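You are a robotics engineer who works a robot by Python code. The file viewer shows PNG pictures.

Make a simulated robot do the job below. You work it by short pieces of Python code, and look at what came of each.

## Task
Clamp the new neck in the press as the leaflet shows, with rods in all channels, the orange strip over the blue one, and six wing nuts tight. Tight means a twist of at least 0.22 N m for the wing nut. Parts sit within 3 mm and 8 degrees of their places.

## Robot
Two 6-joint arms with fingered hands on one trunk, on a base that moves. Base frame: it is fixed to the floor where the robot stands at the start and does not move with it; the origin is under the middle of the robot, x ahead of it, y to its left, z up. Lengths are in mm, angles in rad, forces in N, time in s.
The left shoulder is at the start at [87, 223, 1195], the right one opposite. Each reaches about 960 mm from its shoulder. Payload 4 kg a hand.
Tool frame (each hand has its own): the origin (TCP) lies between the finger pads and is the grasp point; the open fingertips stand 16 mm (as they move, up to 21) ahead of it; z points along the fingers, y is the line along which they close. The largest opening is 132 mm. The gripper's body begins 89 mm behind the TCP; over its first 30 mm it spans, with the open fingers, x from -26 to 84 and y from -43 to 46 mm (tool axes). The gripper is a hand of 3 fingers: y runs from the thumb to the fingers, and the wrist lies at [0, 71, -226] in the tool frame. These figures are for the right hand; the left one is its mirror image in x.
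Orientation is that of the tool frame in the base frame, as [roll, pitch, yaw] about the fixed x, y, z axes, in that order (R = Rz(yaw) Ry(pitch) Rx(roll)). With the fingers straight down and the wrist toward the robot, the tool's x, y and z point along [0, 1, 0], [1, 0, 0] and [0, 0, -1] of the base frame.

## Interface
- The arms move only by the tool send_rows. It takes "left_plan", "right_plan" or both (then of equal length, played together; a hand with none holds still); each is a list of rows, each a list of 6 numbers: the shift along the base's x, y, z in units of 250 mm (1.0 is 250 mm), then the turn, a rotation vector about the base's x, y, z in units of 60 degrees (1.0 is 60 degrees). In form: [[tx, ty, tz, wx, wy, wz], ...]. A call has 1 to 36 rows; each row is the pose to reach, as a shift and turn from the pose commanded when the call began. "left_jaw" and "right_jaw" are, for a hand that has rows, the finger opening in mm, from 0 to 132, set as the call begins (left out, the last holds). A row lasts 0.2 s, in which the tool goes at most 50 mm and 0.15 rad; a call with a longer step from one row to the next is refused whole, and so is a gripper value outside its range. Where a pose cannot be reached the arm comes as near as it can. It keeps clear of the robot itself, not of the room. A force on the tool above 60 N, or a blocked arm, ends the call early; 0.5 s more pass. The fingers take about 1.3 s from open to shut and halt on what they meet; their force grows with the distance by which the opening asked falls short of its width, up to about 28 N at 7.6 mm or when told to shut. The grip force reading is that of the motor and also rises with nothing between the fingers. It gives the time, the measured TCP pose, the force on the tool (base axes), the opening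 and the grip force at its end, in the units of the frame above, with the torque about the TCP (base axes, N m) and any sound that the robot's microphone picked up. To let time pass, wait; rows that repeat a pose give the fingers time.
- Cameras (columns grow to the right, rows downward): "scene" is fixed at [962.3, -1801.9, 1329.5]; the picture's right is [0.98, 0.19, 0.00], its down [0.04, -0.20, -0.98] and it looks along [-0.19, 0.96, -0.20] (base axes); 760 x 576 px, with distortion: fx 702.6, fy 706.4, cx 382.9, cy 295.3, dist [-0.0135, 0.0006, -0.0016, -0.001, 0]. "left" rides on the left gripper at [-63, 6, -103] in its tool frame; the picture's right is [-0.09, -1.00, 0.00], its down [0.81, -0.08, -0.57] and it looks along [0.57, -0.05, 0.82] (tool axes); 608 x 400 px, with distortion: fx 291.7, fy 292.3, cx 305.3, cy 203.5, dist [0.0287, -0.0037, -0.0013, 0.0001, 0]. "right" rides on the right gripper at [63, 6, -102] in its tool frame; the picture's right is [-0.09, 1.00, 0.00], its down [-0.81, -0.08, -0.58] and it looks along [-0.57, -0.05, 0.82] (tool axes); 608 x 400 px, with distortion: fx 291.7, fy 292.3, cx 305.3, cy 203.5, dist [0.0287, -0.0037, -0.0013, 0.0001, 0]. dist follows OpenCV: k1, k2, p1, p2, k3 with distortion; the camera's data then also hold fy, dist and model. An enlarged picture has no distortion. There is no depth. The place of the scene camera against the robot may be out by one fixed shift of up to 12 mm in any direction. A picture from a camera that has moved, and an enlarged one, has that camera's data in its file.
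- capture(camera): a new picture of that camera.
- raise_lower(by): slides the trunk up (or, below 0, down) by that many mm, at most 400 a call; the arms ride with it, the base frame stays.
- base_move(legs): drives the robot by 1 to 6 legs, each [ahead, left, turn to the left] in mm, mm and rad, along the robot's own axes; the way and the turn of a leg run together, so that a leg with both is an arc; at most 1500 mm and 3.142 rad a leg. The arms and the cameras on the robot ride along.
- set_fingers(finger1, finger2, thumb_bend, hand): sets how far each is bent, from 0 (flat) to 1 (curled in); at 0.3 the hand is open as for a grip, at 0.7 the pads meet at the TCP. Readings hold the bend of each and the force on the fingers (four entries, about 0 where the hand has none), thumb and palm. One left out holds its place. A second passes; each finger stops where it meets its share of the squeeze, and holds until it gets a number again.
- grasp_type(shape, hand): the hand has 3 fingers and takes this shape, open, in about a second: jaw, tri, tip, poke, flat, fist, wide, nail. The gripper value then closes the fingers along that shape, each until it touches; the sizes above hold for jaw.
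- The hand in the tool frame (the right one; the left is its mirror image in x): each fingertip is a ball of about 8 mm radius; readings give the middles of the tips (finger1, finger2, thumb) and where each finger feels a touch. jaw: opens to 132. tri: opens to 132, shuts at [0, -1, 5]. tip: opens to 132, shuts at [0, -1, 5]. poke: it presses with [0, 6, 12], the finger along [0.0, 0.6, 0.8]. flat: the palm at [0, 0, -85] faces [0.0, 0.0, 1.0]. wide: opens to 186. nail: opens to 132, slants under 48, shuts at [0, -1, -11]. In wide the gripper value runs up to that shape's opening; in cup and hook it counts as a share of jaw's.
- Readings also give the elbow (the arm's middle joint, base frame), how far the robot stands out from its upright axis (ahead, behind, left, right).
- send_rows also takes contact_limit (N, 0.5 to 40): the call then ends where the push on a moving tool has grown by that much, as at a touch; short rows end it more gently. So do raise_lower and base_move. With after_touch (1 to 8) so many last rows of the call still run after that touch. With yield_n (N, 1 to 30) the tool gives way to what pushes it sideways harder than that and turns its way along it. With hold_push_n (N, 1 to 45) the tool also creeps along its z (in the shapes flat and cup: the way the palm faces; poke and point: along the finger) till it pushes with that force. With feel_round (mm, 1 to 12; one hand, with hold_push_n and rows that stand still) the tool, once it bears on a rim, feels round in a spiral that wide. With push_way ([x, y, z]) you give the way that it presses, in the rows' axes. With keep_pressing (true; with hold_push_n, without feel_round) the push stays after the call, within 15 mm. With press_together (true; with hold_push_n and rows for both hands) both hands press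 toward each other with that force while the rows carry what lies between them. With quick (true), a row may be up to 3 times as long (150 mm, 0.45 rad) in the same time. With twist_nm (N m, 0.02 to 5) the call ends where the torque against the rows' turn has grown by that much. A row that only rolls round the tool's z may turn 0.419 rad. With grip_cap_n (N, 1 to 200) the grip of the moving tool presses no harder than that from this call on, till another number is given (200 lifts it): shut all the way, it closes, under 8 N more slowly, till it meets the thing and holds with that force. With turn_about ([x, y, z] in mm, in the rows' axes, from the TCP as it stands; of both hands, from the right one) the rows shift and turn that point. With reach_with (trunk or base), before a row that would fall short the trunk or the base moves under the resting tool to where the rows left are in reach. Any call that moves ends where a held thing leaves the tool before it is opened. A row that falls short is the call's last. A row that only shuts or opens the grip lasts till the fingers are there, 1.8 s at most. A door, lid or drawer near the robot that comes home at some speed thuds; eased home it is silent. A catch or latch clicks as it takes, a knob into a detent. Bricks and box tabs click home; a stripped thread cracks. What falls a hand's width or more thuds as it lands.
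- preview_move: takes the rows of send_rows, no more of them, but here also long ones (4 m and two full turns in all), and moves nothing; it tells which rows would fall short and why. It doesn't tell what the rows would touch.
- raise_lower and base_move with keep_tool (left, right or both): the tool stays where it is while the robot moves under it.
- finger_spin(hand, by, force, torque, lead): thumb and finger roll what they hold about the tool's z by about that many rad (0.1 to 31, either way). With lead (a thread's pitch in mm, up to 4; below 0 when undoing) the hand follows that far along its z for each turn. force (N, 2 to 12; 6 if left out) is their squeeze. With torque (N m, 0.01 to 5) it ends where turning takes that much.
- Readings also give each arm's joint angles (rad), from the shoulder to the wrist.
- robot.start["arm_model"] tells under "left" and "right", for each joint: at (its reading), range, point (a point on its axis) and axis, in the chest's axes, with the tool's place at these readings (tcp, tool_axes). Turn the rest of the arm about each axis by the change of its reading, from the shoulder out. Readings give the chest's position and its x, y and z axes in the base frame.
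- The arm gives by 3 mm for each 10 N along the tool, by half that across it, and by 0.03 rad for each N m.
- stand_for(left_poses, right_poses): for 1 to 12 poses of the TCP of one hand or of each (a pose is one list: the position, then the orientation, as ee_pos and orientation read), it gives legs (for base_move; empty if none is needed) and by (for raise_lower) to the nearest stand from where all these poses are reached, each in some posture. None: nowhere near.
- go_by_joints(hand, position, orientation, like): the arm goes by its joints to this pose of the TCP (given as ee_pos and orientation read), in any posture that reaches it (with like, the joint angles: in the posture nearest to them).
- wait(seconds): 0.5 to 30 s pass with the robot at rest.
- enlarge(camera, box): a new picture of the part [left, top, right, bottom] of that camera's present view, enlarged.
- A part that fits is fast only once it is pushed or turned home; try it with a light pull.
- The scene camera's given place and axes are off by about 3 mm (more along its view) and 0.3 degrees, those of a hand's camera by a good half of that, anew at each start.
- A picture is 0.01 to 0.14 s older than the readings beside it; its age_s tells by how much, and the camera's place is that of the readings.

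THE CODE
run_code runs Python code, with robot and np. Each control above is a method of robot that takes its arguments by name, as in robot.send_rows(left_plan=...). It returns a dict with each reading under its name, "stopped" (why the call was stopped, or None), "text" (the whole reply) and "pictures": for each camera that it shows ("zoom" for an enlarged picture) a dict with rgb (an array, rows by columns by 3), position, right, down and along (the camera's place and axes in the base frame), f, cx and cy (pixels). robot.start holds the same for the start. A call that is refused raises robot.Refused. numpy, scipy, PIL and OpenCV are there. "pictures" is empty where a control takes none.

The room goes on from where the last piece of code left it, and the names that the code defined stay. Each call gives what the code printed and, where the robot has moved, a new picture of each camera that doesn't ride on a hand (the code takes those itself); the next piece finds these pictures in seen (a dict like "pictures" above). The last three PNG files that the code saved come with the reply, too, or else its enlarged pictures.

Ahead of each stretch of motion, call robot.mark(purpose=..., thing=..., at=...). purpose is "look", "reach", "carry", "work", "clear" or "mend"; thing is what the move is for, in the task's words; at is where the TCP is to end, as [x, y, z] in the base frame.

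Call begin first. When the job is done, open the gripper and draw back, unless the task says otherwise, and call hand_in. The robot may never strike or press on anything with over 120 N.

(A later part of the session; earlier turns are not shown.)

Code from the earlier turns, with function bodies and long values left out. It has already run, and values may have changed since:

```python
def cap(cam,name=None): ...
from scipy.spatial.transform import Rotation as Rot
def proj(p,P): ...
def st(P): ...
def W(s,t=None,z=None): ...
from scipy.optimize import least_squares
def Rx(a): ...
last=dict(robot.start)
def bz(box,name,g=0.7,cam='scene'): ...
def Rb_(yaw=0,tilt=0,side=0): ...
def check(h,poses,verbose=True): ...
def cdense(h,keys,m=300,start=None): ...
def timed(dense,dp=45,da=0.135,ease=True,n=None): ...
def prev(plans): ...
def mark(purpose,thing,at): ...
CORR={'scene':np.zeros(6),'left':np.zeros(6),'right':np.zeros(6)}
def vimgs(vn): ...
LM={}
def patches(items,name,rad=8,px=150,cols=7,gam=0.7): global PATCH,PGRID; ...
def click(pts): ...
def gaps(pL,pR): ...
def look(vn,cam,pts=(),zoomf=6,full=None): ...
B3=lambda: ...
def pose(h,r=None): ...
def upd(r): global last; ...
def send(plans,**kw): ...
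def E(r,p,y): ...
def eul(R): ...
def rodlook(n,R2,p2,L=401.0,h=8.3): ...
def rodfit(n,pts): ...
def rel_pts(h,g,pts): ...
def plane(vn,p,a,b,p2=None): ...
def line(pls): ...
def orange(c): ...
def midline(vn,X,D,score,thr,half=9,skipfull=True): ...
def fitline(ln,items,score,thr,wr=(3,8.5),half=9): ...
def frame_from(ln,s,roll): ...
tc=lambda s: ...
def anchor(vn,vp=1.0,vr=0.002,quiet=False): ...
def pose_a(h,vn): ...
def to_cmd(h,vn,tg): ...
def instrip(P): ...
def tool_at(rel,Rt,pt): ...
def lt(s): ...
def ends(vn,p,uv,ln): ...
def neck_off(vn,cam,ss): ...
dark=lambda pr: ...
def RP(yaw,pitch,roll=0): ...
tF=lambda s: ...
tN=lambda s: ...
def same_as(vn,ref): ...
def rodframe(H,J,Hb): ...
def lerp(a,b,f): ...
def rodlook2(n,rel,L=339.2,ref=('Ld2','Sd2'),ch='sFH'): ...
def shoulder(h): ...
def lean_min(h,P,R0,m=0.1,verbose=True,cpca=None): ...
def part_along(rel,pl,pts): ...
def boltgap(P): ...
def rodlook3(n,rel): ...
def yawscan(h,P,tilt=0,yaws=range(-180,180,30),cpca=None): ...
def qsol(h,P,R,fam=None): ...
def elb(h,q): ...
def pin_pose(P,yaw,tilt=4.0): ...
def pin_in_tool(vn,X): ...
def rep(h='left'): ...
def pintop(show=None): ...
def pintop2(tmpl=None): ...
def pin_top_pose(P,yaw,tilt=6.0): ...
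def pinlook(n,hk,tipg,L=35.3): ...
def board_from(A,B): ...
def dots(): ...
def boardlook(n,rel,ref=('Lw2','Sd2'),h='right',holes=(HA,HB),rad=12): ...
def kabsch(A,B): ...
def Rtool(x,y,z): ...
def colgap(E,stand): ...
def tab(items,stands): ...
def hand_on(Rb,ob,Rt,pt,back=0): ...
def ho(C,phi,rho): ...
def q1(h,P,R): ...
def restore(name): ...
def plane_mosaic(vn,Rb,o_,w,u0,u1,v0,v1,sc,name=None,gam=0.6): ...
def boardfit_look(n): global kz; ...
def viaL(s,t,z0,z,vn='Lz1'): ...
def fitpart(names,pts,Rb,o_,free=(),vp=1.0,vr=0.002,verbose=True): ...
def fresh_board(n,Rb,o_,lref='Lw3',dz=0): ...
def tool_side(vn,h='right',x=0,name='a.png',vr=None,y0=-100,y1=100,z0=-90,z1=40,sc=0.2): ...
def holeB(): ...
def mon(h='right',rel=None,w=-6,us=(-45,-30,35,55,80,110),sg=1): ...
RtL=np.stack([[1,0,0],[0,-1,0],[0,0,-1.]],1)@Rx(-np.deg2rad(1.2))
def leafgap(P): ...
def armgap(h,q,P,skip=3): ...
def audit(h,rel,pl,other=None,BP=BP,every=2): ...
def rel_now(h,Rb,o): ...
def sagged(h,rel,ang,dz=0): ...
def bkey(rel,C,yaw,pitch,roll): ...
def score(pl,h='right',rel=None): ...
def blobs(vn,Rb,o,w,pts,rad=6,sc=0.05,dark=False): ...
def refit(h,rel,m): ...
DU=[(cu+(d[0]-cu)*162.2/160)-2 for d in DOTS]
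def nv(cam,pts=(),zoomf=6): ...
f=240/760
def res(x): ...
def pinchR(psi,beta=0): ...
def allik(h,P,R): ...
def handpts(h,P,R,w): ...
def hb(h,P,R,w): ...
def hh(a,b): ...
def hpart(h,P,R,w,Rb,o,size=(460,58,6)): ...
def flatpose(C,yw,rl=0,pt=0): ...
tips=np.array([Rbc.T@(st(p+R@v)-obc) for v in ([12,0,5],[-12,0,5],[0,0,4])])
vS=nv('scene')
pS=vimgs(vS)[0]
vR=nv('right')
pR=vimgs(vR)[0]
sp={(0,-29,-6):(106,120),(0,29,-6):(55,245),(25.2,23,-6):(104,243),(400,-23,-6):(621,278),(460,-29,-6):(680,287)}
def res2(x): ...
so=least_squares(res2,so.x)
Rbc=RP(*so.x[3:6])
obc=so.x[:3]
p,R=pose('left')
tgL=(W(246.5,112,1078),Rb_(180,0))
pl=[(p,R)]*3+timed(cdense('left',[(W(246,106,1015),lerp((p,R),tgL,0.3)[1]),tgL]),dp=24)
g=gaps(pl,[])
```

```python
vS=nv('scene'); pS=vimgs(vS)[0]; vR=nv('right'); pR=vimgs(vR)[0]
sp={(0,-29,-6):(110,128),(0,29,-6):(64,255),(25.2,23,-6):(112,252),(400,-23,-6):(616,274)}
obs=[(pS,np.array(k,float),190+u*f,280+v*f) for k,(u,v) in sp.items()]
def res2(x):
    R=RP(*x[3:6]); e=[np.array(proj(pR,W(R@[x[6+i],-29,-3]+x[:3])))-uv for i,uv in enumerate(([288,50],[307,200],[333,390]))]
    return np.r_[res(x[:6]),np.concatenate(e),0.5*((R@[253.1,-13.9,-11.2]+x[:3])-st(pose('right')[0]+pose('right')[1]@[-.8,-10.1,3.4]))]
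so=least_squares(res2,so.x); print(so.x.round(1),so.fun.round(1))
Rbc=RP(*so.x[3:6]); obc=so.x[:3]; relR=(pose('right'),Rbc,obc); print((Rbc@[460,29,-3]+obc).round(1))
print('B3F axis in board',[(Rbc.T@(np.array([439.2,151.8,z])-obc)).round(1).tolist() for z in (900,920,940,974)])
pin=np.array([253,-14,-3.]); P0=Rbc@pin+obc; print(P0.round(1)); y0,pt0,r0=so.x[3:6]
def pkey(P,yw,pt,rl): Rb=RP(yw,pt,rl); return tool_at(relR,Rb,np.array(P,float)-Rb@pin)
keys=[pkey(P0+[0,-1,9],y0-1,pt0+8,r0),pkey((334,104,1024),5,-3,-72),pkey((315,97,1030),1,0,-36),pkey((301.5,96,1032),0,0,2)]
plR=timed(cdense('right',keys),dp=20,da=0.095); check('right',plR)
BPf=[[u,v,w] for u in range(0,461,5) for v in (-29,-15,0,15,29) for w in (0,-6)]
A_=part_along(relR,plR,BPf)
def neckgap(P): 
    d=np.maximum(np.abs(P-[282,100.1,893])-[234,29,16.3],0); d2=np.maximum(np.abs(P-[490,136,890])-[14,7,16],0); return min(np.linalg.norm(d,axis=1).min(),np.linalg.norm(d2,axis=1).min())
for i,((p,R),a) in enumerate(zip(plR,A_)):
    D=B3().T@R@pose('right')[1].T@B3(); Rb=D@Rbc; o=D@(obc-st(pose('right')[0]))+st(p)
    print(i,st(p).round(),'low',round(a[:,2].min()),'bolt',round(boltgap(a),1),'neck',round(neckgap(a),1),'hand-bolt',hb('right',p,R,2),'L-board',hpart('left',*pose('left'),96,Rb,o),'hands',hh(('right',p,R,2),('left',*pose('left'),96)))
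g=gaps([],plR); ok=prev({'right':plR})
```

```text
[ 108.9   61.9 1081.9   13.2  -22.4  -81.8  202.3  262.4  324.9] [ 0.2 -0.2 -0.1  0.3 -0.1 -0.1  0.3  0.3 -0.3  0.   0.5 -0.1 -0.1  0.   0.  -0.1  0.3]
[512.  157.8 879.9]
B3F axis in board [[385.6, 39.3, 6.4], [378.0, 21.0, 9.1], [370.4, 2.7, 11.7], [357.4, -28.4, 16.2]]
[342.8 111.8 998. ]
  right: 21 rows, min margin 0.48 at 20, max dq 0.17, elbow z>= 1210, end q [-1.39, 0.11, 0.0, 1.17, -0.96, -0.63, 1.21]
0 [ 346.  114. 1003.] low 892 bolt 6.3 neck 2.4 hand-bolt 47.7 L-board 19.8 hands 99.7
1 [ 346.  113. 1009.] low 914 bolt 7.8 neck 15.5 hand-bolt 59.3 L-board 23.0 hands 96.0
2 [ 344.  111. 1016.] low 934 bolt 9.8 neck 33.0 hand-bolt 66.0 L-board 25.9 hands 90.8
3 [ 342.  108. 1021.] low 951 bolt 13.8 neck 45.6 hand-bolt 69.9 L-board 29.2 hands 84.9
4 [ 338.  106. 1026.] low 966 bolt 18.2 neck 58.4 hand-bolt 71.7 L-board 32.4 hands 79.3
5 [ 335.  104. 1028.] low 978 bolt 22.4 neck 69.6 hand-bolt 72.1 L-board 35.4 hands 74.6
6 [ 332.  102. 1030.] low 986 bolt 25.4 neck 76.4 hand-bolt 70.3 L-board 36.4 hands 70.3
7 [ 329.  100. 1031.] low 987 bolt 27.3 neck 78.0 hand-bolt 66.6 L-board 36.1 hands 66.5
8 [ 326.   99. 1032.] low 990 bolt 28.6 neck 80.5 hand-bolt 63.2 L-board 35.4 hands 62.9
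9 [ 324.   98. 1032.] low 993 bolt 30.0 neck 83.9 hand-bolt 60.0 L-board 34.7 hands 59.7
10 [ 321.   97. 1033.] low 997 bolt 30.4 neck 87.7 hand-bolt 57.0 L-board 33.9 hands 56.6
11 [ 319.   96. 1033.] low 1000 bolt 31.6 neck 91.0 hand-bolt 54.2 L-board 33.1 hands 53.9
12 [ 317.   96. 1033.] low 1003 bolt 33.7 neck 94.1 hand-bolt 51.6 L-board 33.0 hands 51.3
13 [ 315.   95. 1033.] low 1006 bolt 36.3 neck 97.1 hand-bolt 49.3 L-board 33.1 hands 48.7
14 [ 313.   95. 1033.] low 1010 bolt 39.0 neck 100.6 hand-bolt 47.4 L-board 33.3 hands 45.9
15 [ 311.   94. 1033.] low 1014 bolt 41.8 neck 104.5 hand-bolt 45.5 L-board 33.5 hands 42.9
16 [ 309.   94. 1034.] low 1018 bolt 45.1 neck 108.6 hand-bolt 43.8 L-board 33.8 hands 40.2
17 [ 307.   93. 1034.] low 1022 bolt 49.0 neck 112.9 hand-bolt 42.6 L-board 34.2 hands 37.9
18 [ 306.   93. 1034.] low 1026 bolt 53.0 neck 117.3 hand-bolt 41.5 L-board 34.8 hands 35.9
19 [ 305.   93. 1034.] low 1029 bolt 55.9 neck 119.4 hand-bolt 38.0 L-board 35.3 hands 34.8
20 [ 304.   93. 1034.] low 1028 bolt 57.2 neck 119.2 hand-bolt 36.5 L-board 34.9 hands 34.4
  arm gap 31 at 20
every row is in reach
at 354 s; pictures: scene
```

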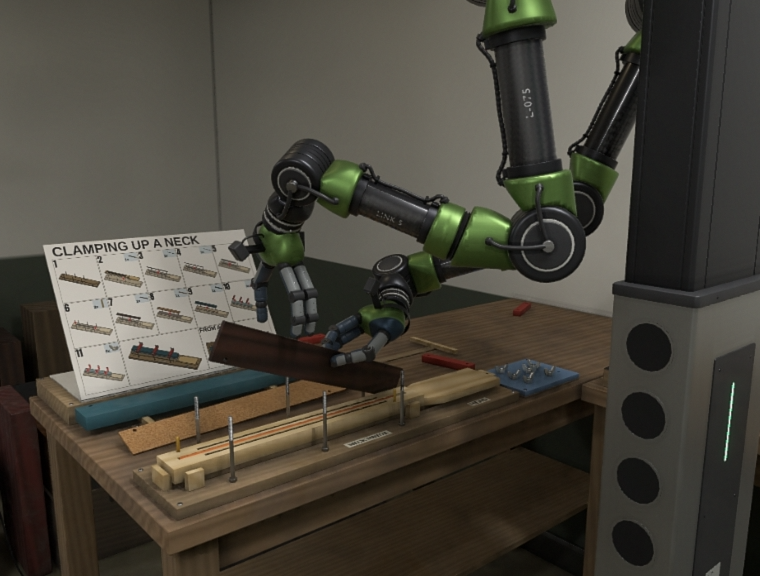

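```python
if g>10 and ok:
    mark('mend','fretboard',plR[-1][0]); r=send({'right':plR}); rep('right'); cap('right','b.png'); cap('left','c.png'); bz((150,260,450,488),'a.png')
```

```text
t 358.5 stopped: None base [ 635.5 -228.1] -0.2 chest z 1582.1
  right [303.23, 93.13, 1033.5] yaw/tilt/side [-142.02, -96.24, 6.51] F [0.4, 0.5, -1.5] T [-0.0, -0.03, 0.0] w 1.5 gf 24.6 q [-1.39, 0.12, 0.0, 1.16, -0.96, -0.63, 1.21]
  >> ["right joints allow a turn about the tool's z of: [0.698, -1.396]"]
   miss right [-1.12, -0.03, -0.12] mrad [-4.7, 2.8, -1.2]
358.5 [0.71, 0.71, 0.68] [[11.7, 6.8, 5.5], [-12.0, 6.2, 5.2], [-0.8, -10.1, 3.4]] [[11.3, 1.0, 3.7], [-11.9, 0.7, 4.8], [0.0, -4.0, 4.6]] [11.7, 12.9, 0.0, 0.1, 25.8, 0.0] [-0.1, 0.6, -1.5]
at 359 s; pictures: scene, b.png, c.png, a.png
```

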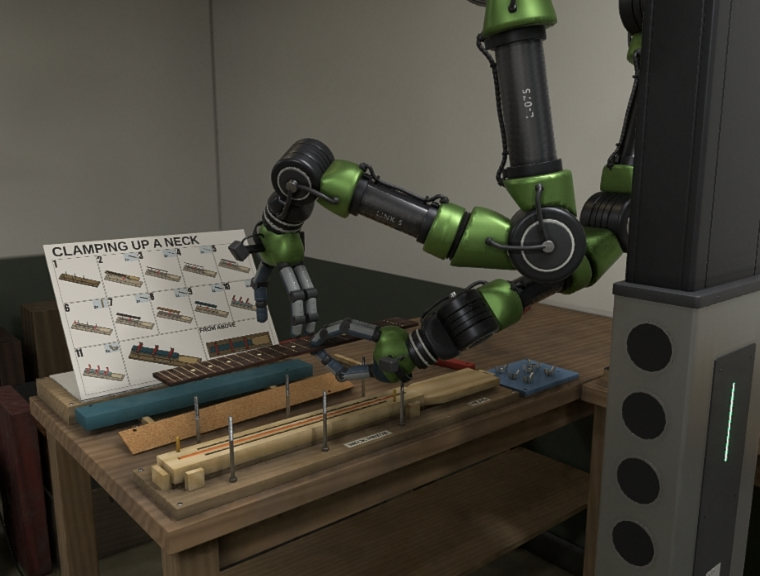

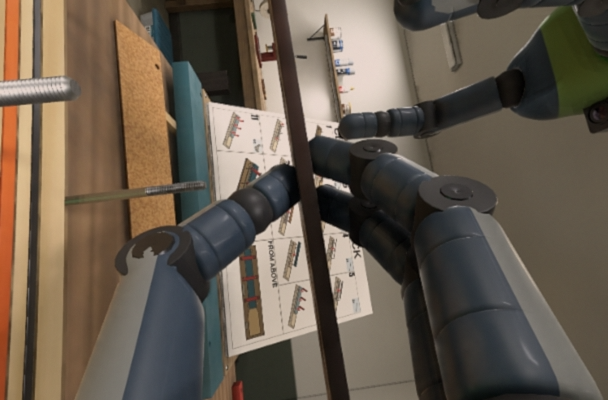

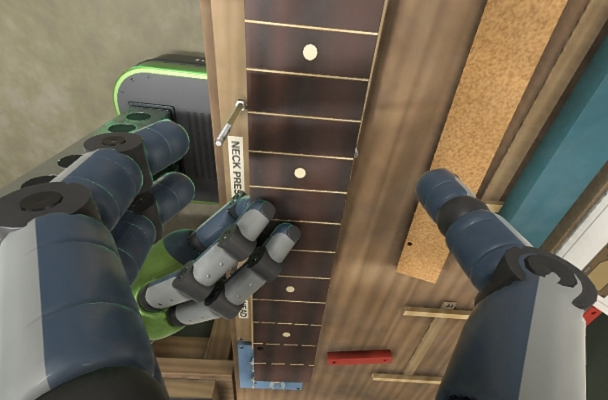

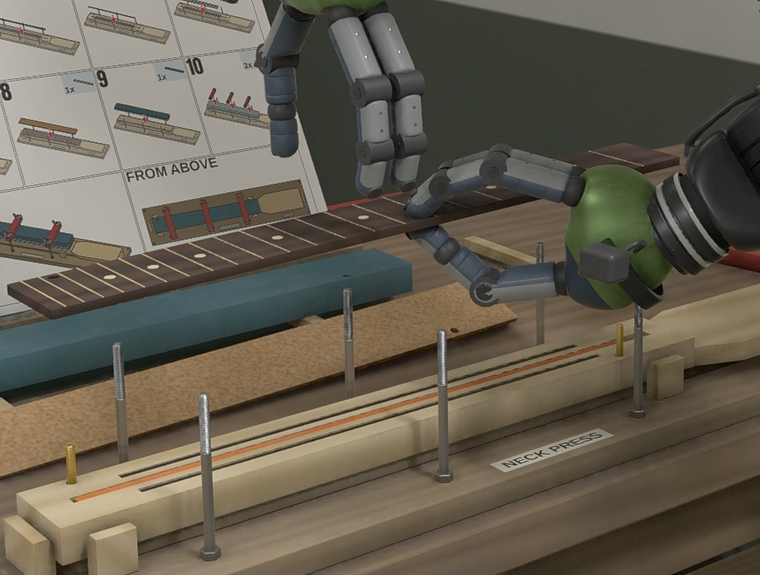

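```python
vS=nv('scene'); pS=vimgs(vS)[0]; vL=nv('left'); pL=vimgs(vL)[0]; f=300/760
sp={(0,29,0):(8,285),(0,-29,0):(52,309),(25.2,23,0):(51,276),(460,-29,0):(680,156),(DU[0],0,0):(276,237),(DU[1],0,0):(363,217)}
lp={(DU[0],0,0):(310,52),(DU[1],0,0):(300,173),(DU[3],0,0):(290,289),(DU[4],0,0):(286,334)}
obs=[(pS,np.array(k,float),150+u*f,260+v*f) for k,(u,v) in sp.items()]+[(pL,np.array(k,float),u,v) for k,(u,v) in lp.items()]
so=least_squares(res,[48,110,1030,0,0,0]); print(so.x.round(1),so.fun.round(1))
Rbc=RP(*so.x[3:6]); obc=so.x[:3]
BM={'c1':(0,29,0),'c2':(0,-29,0),'c2b':(0,-29,-6),'hA':(25.2,23,0),'c3':(460,-29,0),'c3b':(460,-29,-6),'c4':(460,29,0),'hB':(400,-23,0),'d0':(DU[0],0,0),'d1':(DU[1],0,0),'d3':(DU[3],0,0),'d4':(DU[4],0,0)}
def setlm(n,Rb,o,BM=BM):
    for k,a in BM.items(): LM[n+k]=W(Rb@np.array(a,float)+o)
setlm('g1',Rbc,obc)
look(vS,'scene',[LM['g1'+k] for k in BM]); look(vL,'left',[LM['g1'+k] for k in BM]+[LM[k] for k in ('B2N','B2F','B3N','B3F')]+[W(Rbc@[u,v,0]+obc) for u in range(130,461,40) for v in (-29,29)])
patches([('g1'+k,vS) for k in ('c1','c2','c2b','hA','c3','c3b','d0','d1')]+[('g1'+k,vL) for k in ('d0','d1','d3','d4','hB','c3','c4')]+[(k,vL) for k in ('B2N','B2F','B3N')],'a.png',rad=9,px=200,cols=6)
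```

```text
[  49.3  107.6 1030.     0.5    1.1   -0.9] [-0.8 -0.3 -0.3 -0.3  1.2  0.2  0.6  0.2  0.   0.4 -0.2  0.3 -0.  -0.1 -0.1 -0.3  0.1  0.1  0.3  0.5]
at 359 s; pictures: a.png
```

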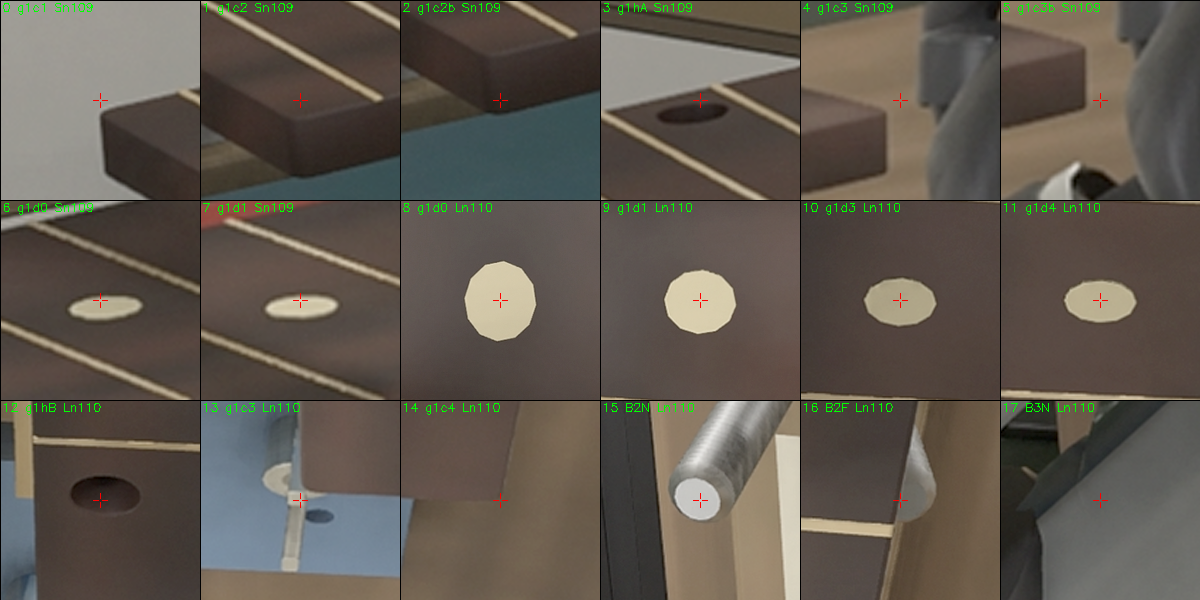

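```python
click([(97,114),(295,119),(494,115),(692,112),(887,114),(1087,106),(105,307),(302,307),(500,301),(700,302),(900,302),(1100,301),(105,495),(300,492),(505,501),(697,499)])
names=['g1'+k for k in BM]; pts=[BM[k] for k in BM]
R1,o1=fitpart(names,pts,Rbc,obc,free=(vL,),vp=0.7,vr=0.001); print(o1.round(2),np.rad2deg(Rot.from_matrix(R1).as_euler('ZYX')).round(2))
rel_=(pose('left'),R1,o1); mL=mon('left',rel_,w=0,us=(-55,-40,-25,0,110,150,180,240))
print('L tcp (true) in board',(R1.T@(st(pose_a('left',vL)[0])-o1)).round(2),'reading',(R1.T@(st(pose('left')[0])-o1)).round(2)); print(CORR)
```

```text
res [-0.2, -1.6, 1.2, -0.9, 1.5, 0.5, 1.6, -0.8, 1.5, -1.9, 1.4, 1.0, 1.4, 0.5, -1.2, 0.7, -1.1, 0.2, -3.2, 1.1, -0.1, -0.0, -2.4, 0.6, 0.2, -1.3, 0.7, -1.7, 0.8, -1.2, -0.7, 3.2] {'Ln110': [0.36, -0.82, 0.17]}
[  49.   107.6 1028.8] [ 0.6 -1.2 -0.2]
   (station, farther by, centre): [(-55, -1.41, -0.25), (-40, -1.28, -0.28), (-25, -1.15, -0.3), (0, -1.02, -0.33), (110, 5.34, 0.52), (150, -0.39, -0.6), (180, -0.39, -0.65), (240, -0.13, -0.75)]
L tcp (true) in board [197.2   1.3  45. ] reading [197.7   1.   45.5]
{'scene': array([ 0.3, -1.5, -1. ,  0. , -0. , -0. ]), 'left': array([ 0.4,  0.4, -0.3, -0. ,  0. ,  0. ]), 'right': array([-2.3, -1.2,  1.7,  0. ,  0. , -0. ])}
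at 359 s; pictures: 2117_zoom.png, 2118_zoom.png, 2119_zoom.png
```

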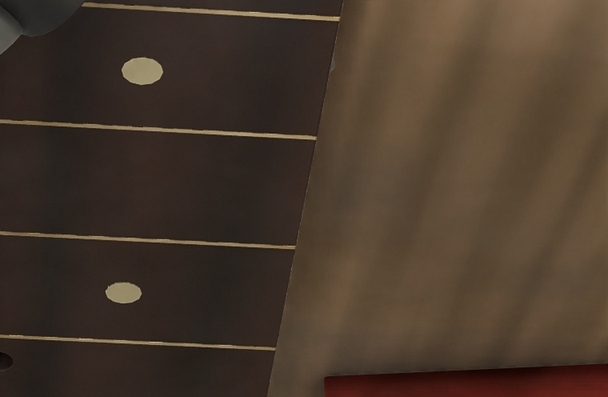

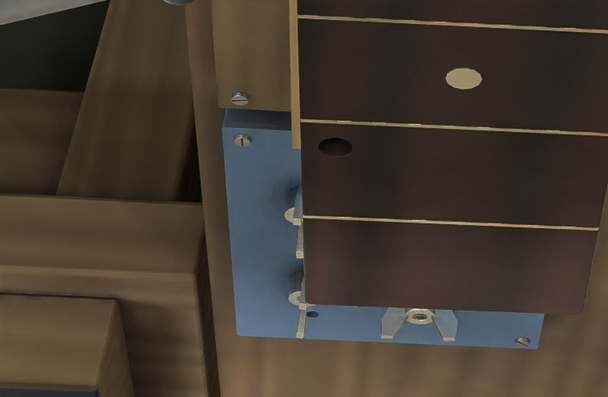

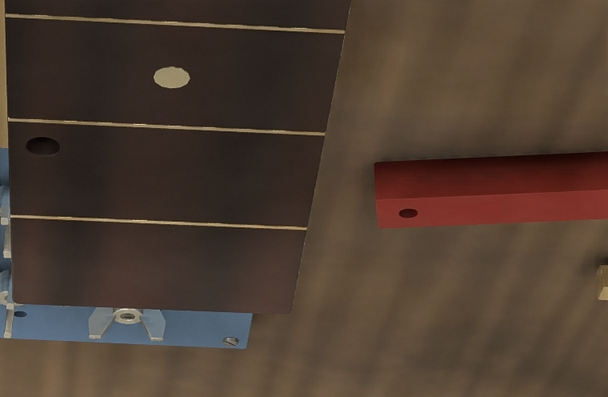

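```python
rel_=refit('left',rel_,[x for x in mL if x[0]!=110]); RbL,oL=rel_[1],rel_[2]
RtL2=RtL@Rx(np.deg2rad(-0.7)); 
print([(RtL2@np.array(v)).round(2).tolist() for v in ([0,37,4.8],[0,-38,3.9])])
tg=hand_on(RbL,oL,RtL2,np.array([197.5,-0.4,2.3])); print(st(tg[0]).round(1))
pl=timed(cdense('left',[tg]),dp=13); check('left',pl); print([hh(('right',*pose('right'),2),('left',a,b,74)) for a,b in pl]); g=gaps(pl,[])
if prev({'left':pl}):
    mark('mend','fretboard',tg[0]); r=send({'left':pl},left_jaw=72); rep('left')
    rel_=(pose('left'),RbL,oL); mL=mon('left',rel_,w=0,us=(-55,-45,-35,-25,150,180,210,240)); rel_=refit('left',rel_,mL)
    p,R=pose('left'); print(np.array([rel_[1].T@(st(p+R@v)-rel_[2]) for v in last['left_fingertips']]).round(1))
    cap('right','b.png'); bz((250,0,470,145),'c.png',cam='right'); bz((270,315,350,376),'a.png')
```

```text
pitch 0.24 depth -1.09 yaw -0.1 side -0.34
[[0.0, -37.14, -3.57], [0.0, 37.85, -5.16]]
[ 246.4  109.  1036.2]
  left: 5 rows, min margin 0.32 at 0, max dq 0.03, elbow z>= 1215, end q [0.74, -0.33, 0.0, 2.15, 0.44, -1.33, 2.43]
[28.3, 24.3, 22.4, 23.0, 23.6]
  arm gap 3 at 4
every row is in reach
t 360.7 stopped: None base [ 635.5 -228.1] -0.2 chest z 1582.1
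  left [247.47, 108.61, 1035.87] yaw/tilt/side [-179.91, 2.05, -0.94] F [0.3, 0.6, -0.1] T [-0.01, 0.03, 0.01] w 71.8 gf 0.0 q [0.74, -0.32, 0.0, 2.15, 0.44, -1.33, 2.42]
  >> ["left joints allow a turn about the tool's z of: [1.047, -0.349]"]
   miss left [1.06, -0.37, -0.34] mrad [1.6, -0.2, -7.0]
360.7 [0.48, 0.48, 0.48] [[-12.0, 43.4, 5.2], [12.8, 43.7, 4.5], [0.2, -45.2, 3.7]] None [0.0, 0.0, 0.0, 0.1, 0.0, 0.0] [-0.3, 0.6, -0.1]
   (station, farther by, centre): [(-55, 3.36, -1.03), (-45, 3.75, -1.17), (-35, 2.98, -1.03), (-25, 2.79, -0.98), (150, -1.25, -0.53), (180, -1.95, -0.48), (210, -6.93, 0.93), (240, -0.0, 2.97)]
   pitch -1.35 depth 2.28 yaw 0.15 side -0.95
[[186.1 -43.3   0.7]
 [210.9 -43.8   0.8]
 [199.2  45.2  -0.9]]
at 361 s; pictures: scene, b.png, c.png, a.png
```

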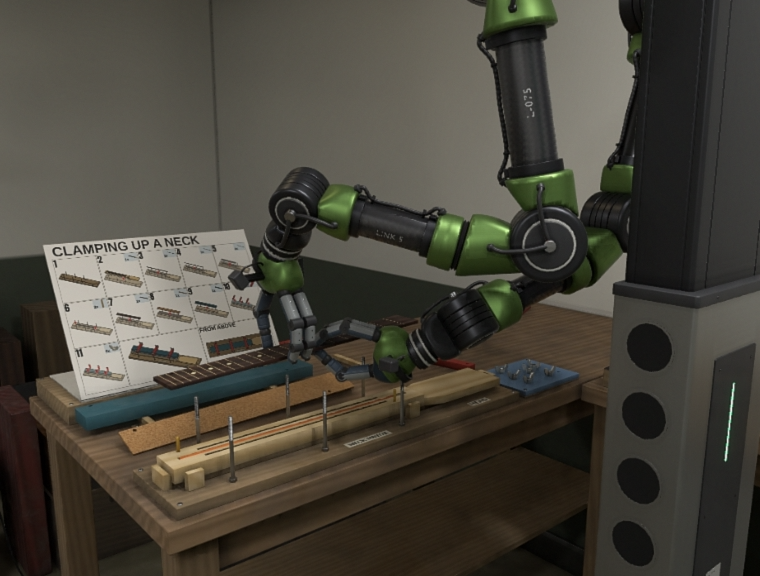

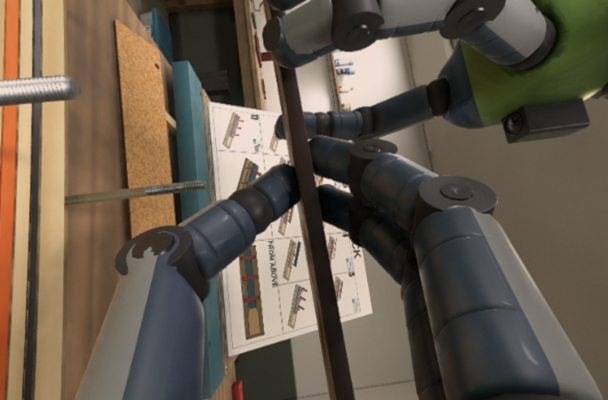

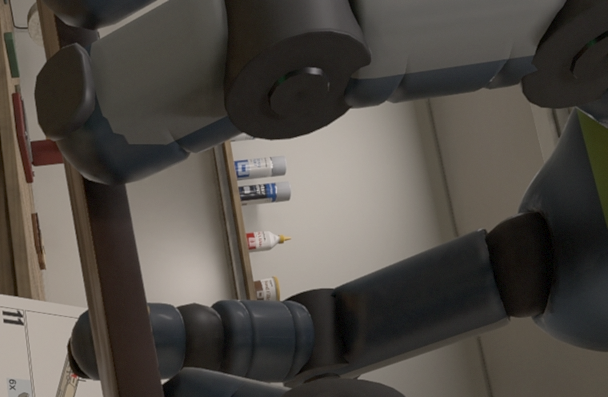

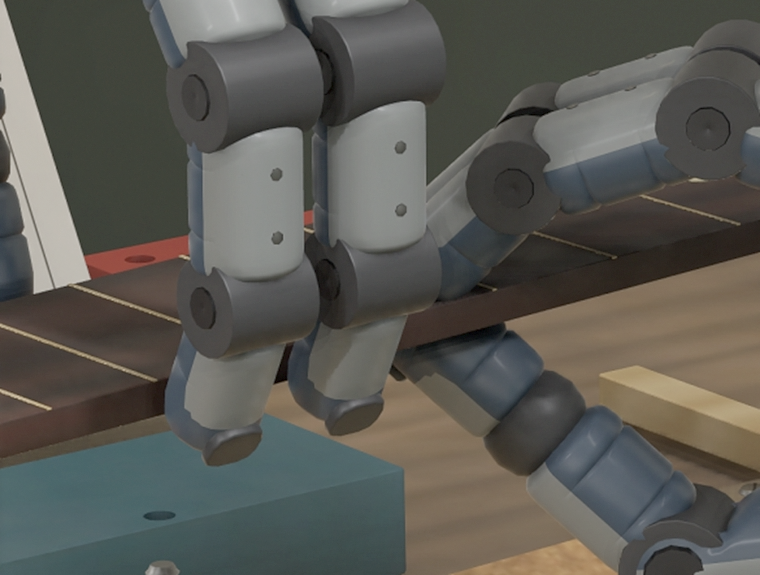

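```python
US=(-55,-45,-35,-25,130,150,170,190)
mL=mon('left',rel_,w=0,us=US)
r=upd(robot.wait(seconds=1.0)); rep('right'); rel_=(pose('left'),rel_[1],rel_[2])
mL=mon('left',rel_,w=0,us=US); cap('right','b.png');
```

```text
(station, farther by, centre): [(-55, 0.47, -0.05), (-45, 0.47, -0.05), (-35, -0.19, 0.07), (-25, -0.09, 0.1), (130, -2.65, -0.7), (150, -0.0, -0.03), (170, -0.0, -0.03), (190, -0.09, -0.05)]
361.7 [0.71, 0.71, 0.68] [[13.0, 5.7, 5.0], [-12.0, 6.2, 5.2], [-0.8, -10.1, 3.4]] [[11.0, 0.4, 3.7], [-11.9, 1.0, 4.9], [-0.1, -5.7, 4.1]] [11.8, 12.9, 0.0, 0.0, 25.9, 0.0] [0.0, 0.4, -1.2]
   (station, farther by, centre): [(-55, -0.28, -0.1), (-45, 0.28, -0.25), (-35, -1.93, 0.35), (-25, -0.09, -0.1), (130, 5.61, 1.4), (150, 0.19, -0.08), (170, 0.19, -0.03), (190, 0.19, -0.03)]
at 362 s; pictures: scene, b.png
```

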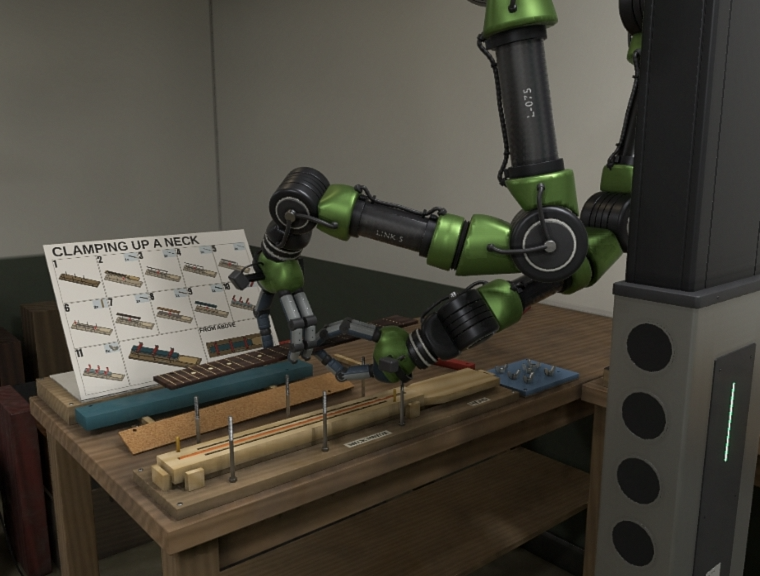

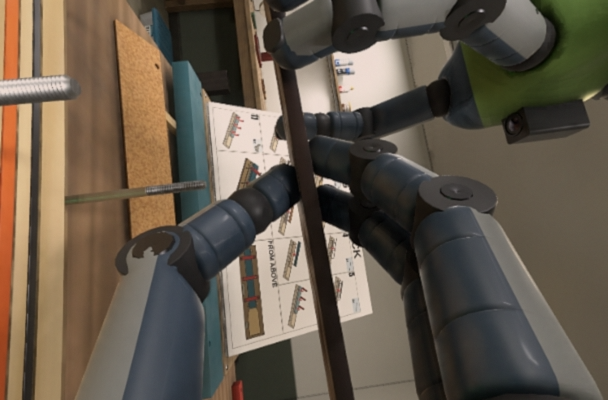

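```python
Rbc,obc=rel_[1]@Rx(np.deg2rad(-1.5)),rel_[2]; setlm('g2',Rbc,obc)
vS=nv('scene',[LM['g2'+k] for k in BM]); vL=nv('left',[LM['g2'+k] for k in BM]+[LM[k] for k in ('B2N','B2F','B3N','B3F')]+[W(Rbc@[u,v,0]+obc) for u in range(130,461,40) for v in (-29,29)])
patches([('g2'+k,vS) for k in ('c1','c2','c2b','hA','c3','c3b','d0')]+[('g2'+k,vL) for k in ('d0','d1','d3','d4','hB','c4')]+[(k,vL) for k in ('B2N',)],'a.png',rad=9,px=200,cols=6)
plane_mosaic(vL,Rbc,obc,0,130,470,-40,40,0.28,'b.png');
```

```text
at 362 s; pictures: a.png, b.png
```

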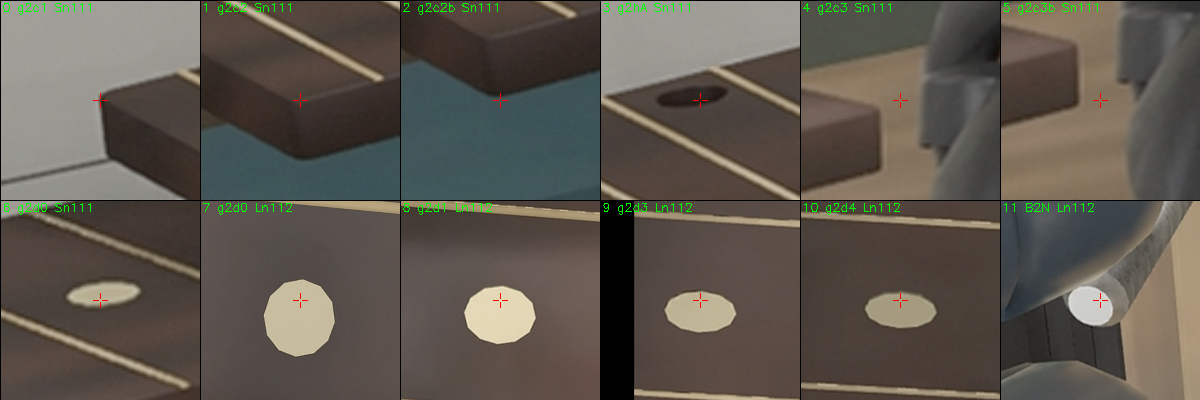

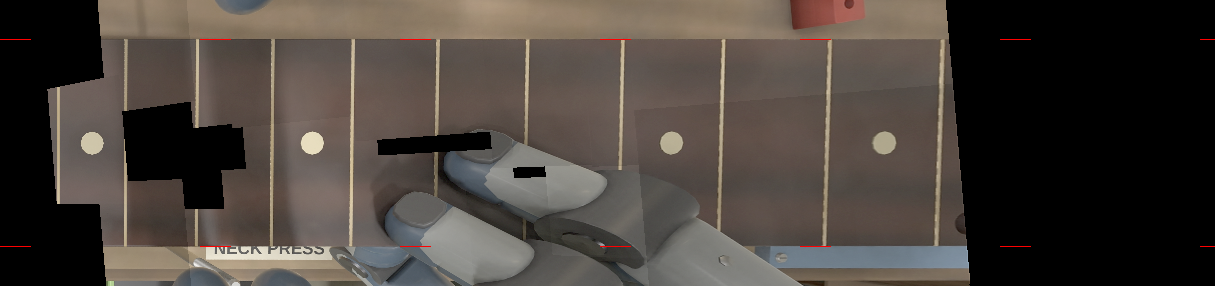

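```python
click([(98,92),(296,100),(495,97),(692,96),(881,107),(1079,103),(103,293),(299,318),(500,315),(700,311),(901,310),(1091,306)])
names=['g2'+k for k in BM]
R1,o1=fitpart(names,pts,Rbc,obc,free=(vL,),vp=1.0,vr=0.002); print(o1.round(2),np.rad2deg(Rot.from_matrix(R1).as_euler('ZYX')).round(2))
pa,Ra=pose_a('left',vL); tipsL=np.array([[-12,43.6,4.9],[12,43.6,4.9],[0,-45,3.9]])
print('by fit',np.array([R1.T@(st(pa+Ra@v)-o1) for v in tipsL]).round(2).tolist())
# same board pose expressed against the reading, then checked by width
p,R=pose('left'); D=B3().T@R@Ra.T@B3(); rel_=((p,R),D@R1,D@(o1-st(pa))+st(p)); mL=mon('left',rel_,w=0,us=(-55,-45,-35,-25,150,170,190))
# roll from the right camera: underside edges seen nearly edge-on
vR=nv('right',[W(R1@[u,v,-3]+o1) for u in (225,290,310,330) for v in (-29,29)]); pr=vimgs(vR)
for u in (215,300,330):
    print(u,[np.round(proj(pr[0],W(R1@[u,v,w]+o1)),1).tolist() for v,w in ((-29,0),(-29,-6),(29,-6))])
bz((290,280,370,333),'b.png',cam='right');
```

```text
res [-0.9, -0.2, 1.1, -0.5, 1.3, 0.5, 1.2, -1.4, 0.8, -1.4, 1.3, -0.2, -3.3, 1.1, 0.4, -0.8, 0.0, -0.4, 0.4, -0.1, 0.0, -0.5, -0.7, 2.7] {'Ln112': [1.19, -1.17, -0.48]}
[  49.1  106.4 1024.2] [ 0.9 -2.2 -1. ]
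by fit [[185.03, -43.52, 0.09], [209.03, -43.77, -0.44], [197.9, 44.95, -1.03]]
   (station, farther by, centre): [(-55, 0.09, -0.1), (-45, 0.75, -0.28), (-35, 0.28, -0.15), (-25, 0.28, -0.1), (150, 0.37, -0.13), (170, 0.37, -0.13), (190, 0.37, -0.13)]
215 [[295.8, 83.0], [280.4, 85.1], [284.7, 141.3]]
300 [[336.6, 311.2], [319.4, 314.5], [309.7, 291.0]]
330 [[354.0, 407.8], [335.9, 411.6], [319.6, 350.4]]
at 362 s; pictures: b.png
```

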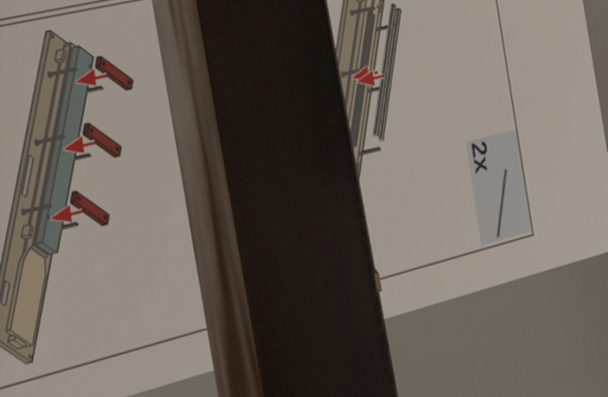

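```python
RbL,oL=rel_[1],rel_[2]+rel_[1]@[0,-0.12,-0.3]
tg=hand_on(RbL,oL,RtL@Rx(np.deg2rad(-0.5)),np.array([197.3,-0.5,2.0])); print((st(tg[0])-st(pose('left')[0])).round(2))
r=send({'left':[lerp(pose('left'),tg,0.6),tg]},left_jaw=66); rep('left')
rel_=(pose('left'),RbL,oL); mL=mon('left',rel_,w=0,us=(-55,-45,-35,-25,150,170,190)); rel_=refit('left',rel_,mL)
p,R=pose('left'); print(np.array([rel_[1].T@(st(p+R@v)-rel_[2]) for v in ([-12,37,4.9],[12,37,4.9],[0,-38,3.9])]).round(1))
bz((270,315,350,376),'a.png'); bz((250,0,350,66),'c.png',cam='right');
```

```text
[-0.2 -0.7 -2.1]
t 362.6 stopped: None base [ 635.5 -228. ] -0.2 chest z 1582.1
  left [247.02, 110.39, 1033.37] yaw/tilt/side [-179.32, 2.78, -1.75] F [-0.5, 0.5, -0.1] T [0.04, -0.03, -0.02] w 65.0 gf 0.0 q [0.74, -0.31, 0.0, 2.14, 0.44, -1.35, 2.44]
  >> ["left joints allow a turn about the tool's z of: [1.047, -0.349]"]
   miss left [-0.5, 2.44, -0.4] mrad [-3.8, 7.7, 1.0]
362.6 [0.5, 0.5, 0.5] [[-11.8, 40.9, 4.5], [11.7, 41.0, 5.3], [-0.1, -42.3, 4.5]] None [0.0, 0.0, 0.0, 0.1, 0.1, 0.0] [-0.7, -0.1, -0.1]
   (station, farther by, centre): [(-55, 0.09, 1.75), (-45, 0.64, 1.6), (-35, 0.18, 1.72), (-25, 0.18, 1.77), (150, 0.55, 1.82), (170, 0.55, 1.82), (190, 0.64, 1.85)]
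   pitch 0.08 depth 0.33 yaw 0.03 side 1.73
[[184.8 -36.9  -1.6]
 [208.8 -36.9  -1.7]
 [196.8  38.1  -3.2]]
at 363 s; pictures: scene, a.png, c.png
```

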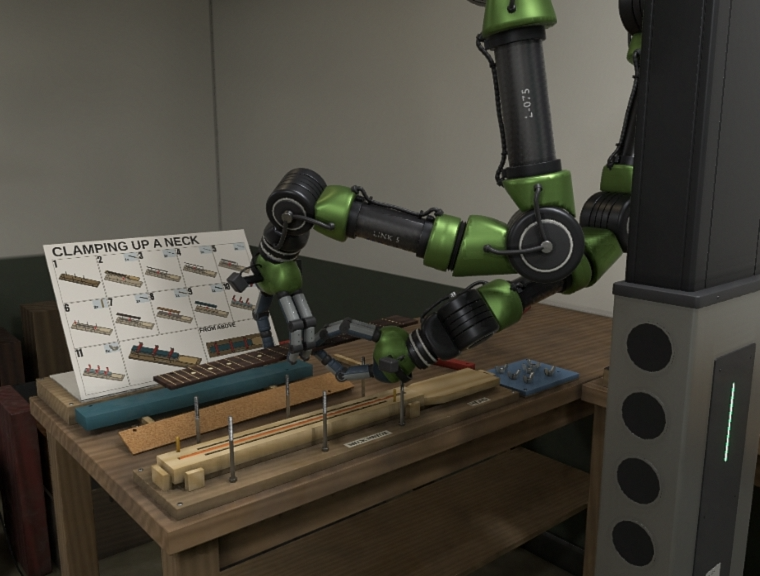

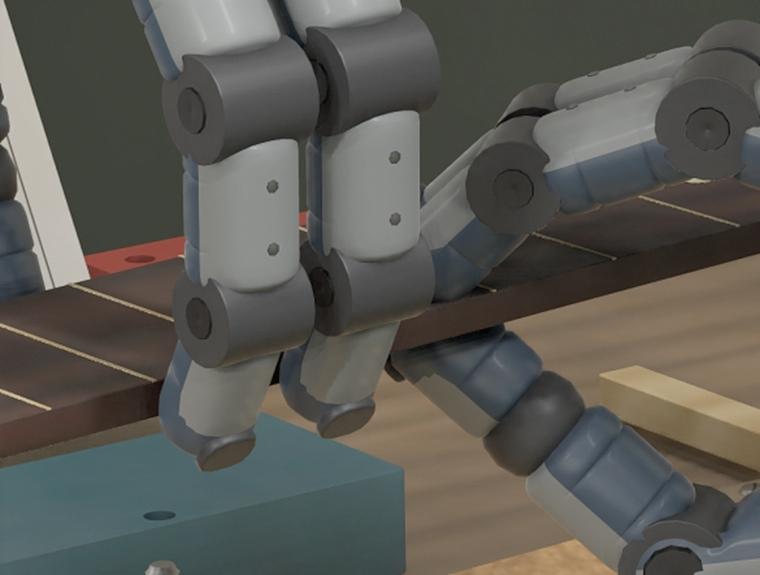

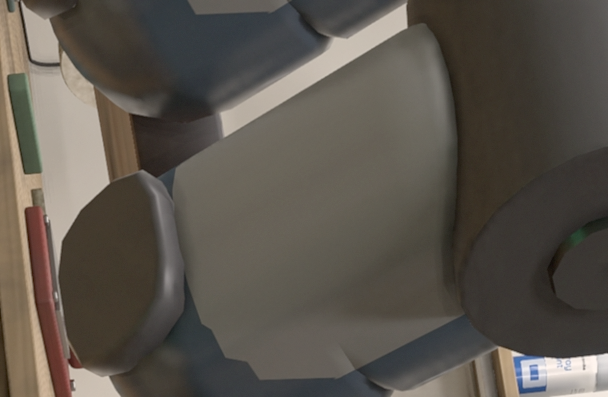

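```python
r=send({'left':[pose('left')]},left_jaw=0,grip_cap_n=16); rep('left'); rep('right')
rel_=(pose('left'),rel_[1],rel_[2]); mL=mon('left',rel_,w=0,us=(-55,-45,-35,-25,150,170,190)); rel_=refit('left',rel_,mL)
p,R=pose('left'); print(np.array([rel_[1].T@(st(p+R@v)-rel_[2]) for v in last['left_fingertips']]).round(1))
bz((270,315,350,376),'a.png'); bz((250,0,350,66),'c.png',cam='right'); bz((250,90,350,156),'b.png',cam='right');
```

```text
t 364.1 stopped: None base [ 635.5 -228.1] -0.2 chest z 1582.1
  left [246.41, 109.85, 1033.59] yaw/tilt/side [-179.31, 2.54, -2.13] F [-0.1, 0.6, 0.3] T [-0.03, 0.0, -0.02] w 52.8 gf 16.1 q [0.74, -0.31, 0.0, 2.14, 0.45, -1.35, 2.44]
  >> ["left joints allow a turn about the tool's z of: [1.047, -0.349]"]
   miss left [-0.61, -0.54, 0.23] mrad [4.3, -6.4, 0.5]
364.1 [0.54, 0.54, 0.54] [[-12.5, 34.8, 5.2], [12.2, 35.0, 4.7], [0.0, -33.9, 2.9]] [[-12.2, 30.9, 5.1], [12.1, 30.7, 4.4], [-0.4, -28.3, 4.1]] [8.0, 7.9, 0.0, 0.1, 15.8, 0.1] [-0.5, 0.3, 0.3]
364.1 [0.71, 0.71, 0.68] [[13.0, 5.7, 5.0], [-12.0, 6.2, 5.2], [-0.4, -9.8, 3.9]] [[11.1, 0.8, 4.0], [-11.9, 0.7, 4.9], [0.0, -5.3, 3.8]] [11.7, 12.8, 0.1, 0.0, 25.7, 0.0] [0.2, -0.6, -1.1]
   (station, farther by, centre): [(-55, -1.61, -0.63), (-45, -0.9, -0.78), (-35, -1.43, -0.63), (-25, -1.34, -0.6), (150, -0.81, -0.55), (170, -0.72, -0.53), (190, -0.72, -0.53)]
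   pitch 0.16 depth -1.21 yaw 0.03 side -0.64
[[183.7 -34.6  -3.2]
 [208.4 -34.8  -2.6]
 [196.2  34.1  -2.9]]
at 364 s; pictures: scene, a.png, c.png, b.png
```

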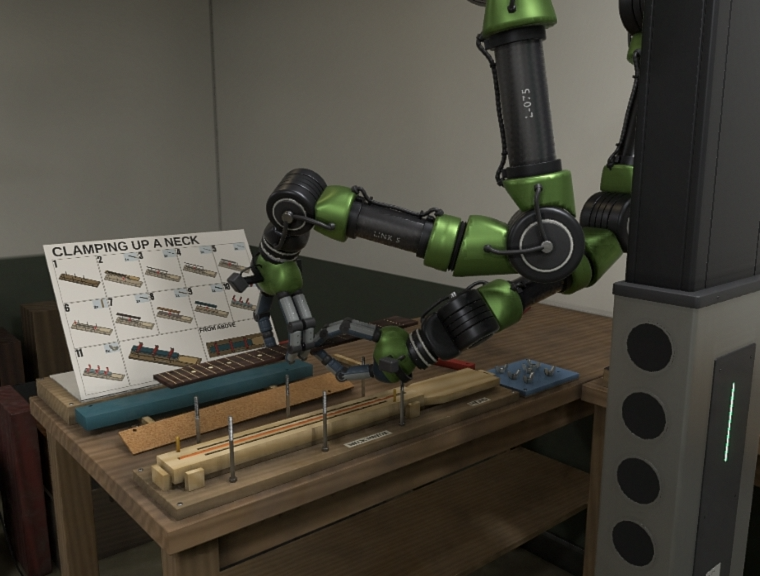

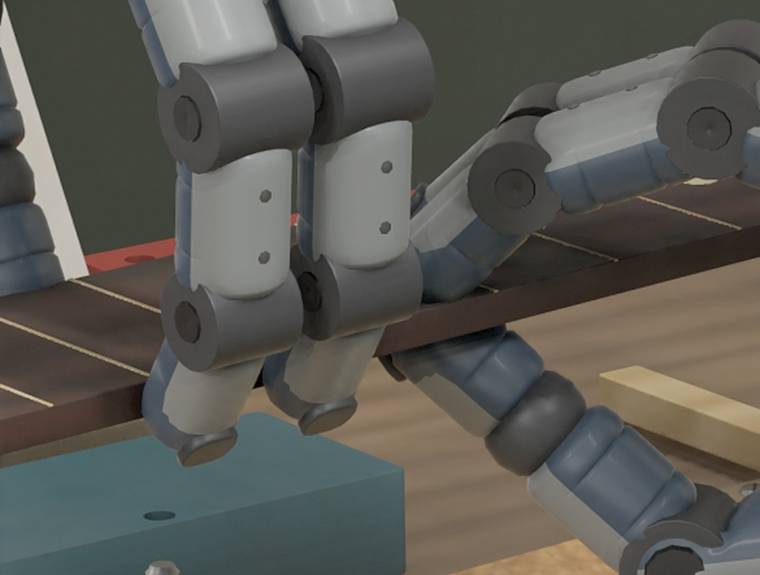

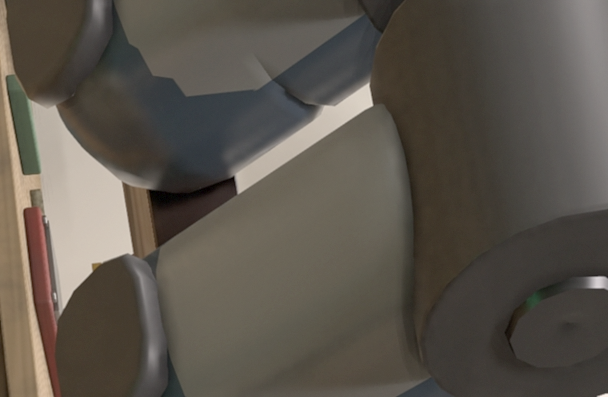

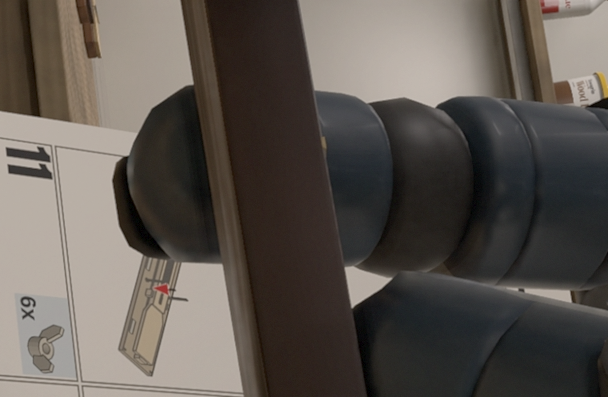

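```python
p,R=pose('right'); pl=[(p,R),(p,R)]+[(p-d*R[:,2]+[0,0,dz],R) for d,dz in ((8,0),(24,1),(40,3),(48,5))]
print([hb('right',a,b,30) for a,b in pl],[hh(('right',a,b,30),('left',*pose('left'),53)) for a,b in pl]); check('right',pl); g=gaps([],pl)
if prev({'right':pl}):
    mark('mend','fretboard',pl[-1][0]); r=send({'right':pl},right_jaw=30); rep('left')
    relL=(pose('left'),rel_[1],rel_[2]); mL=mon('left',relL,w=0,us=(-55,-45,-35,-25,40,80,150,170,190))
    bz((270,315,350,376),'a.png'); cap('right','b.png'); cap('left','c.png')
```

```text
[np.float64(37.3), np.float64(37.3), np.float64(38.1), np.float64(40.8), np.float64(43.1), np.float64(45.9)] [21.3, 21.3, 23.4, 31.2, 42.3, 48.4]
  right: 6 rows, min margin 0.40 at 5, max dq 0.04, elbow z>= 1208, end q [-1.46, 0.01, 0.0, 1.29, -0.97, -0.7, 1.26]
  arm gap 5 at 0
every row is in reach
t 366.6 stopped: None base [ 635.5 -228.1] -0.2 chest z 1582.1
  right [335.48, 59.05, 1033.43] yaw/tilt/side [-142.01, -96.13, 6.56] F [0.3, 0.6, 0.7] T [0.01, -0.02, -0.04] w 30.9 gf 0.1 q [-1.46, 0.01, 0.0, 1.29, -0.96, -0.7, 1.25]
  >> ["right joints allow a turn about the tool's z of: [2.443, -1.745]"]
   miss right [-1.38, -0.17, 0.08] mrad [-1.4, -1.2, 1.2]
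366.6 [0.54, 0.54, 0.54] [[-12.5, 34.8, 5.2], [12.1, 34.9, 6.4], [-0.1, -35.1, 4.1]] [[-11.0, 29.5, 4.4], [11.3, 30.0, 5.0], [0.2, -27.3, 4.3]] [8.5, 7.6, 0.1, 0.1, 16.2, 0.0] [-0.2, 0.3, 0.3]
   (station, farther by, centre): [(-55, -4.04, 0.2), (-45, -3.38, 0.15), (-35, -2.62, 0.08), (-25, -1.85, 0.05), (40, 3.14, -0.33), (80, 6.67, -0.53), (150, 0.63, 2.2), (170, 3.8, 1.65), (190, 9.8, 0.47)]
at 367 s; pictures: scene, a.png, b.png, c.png
```

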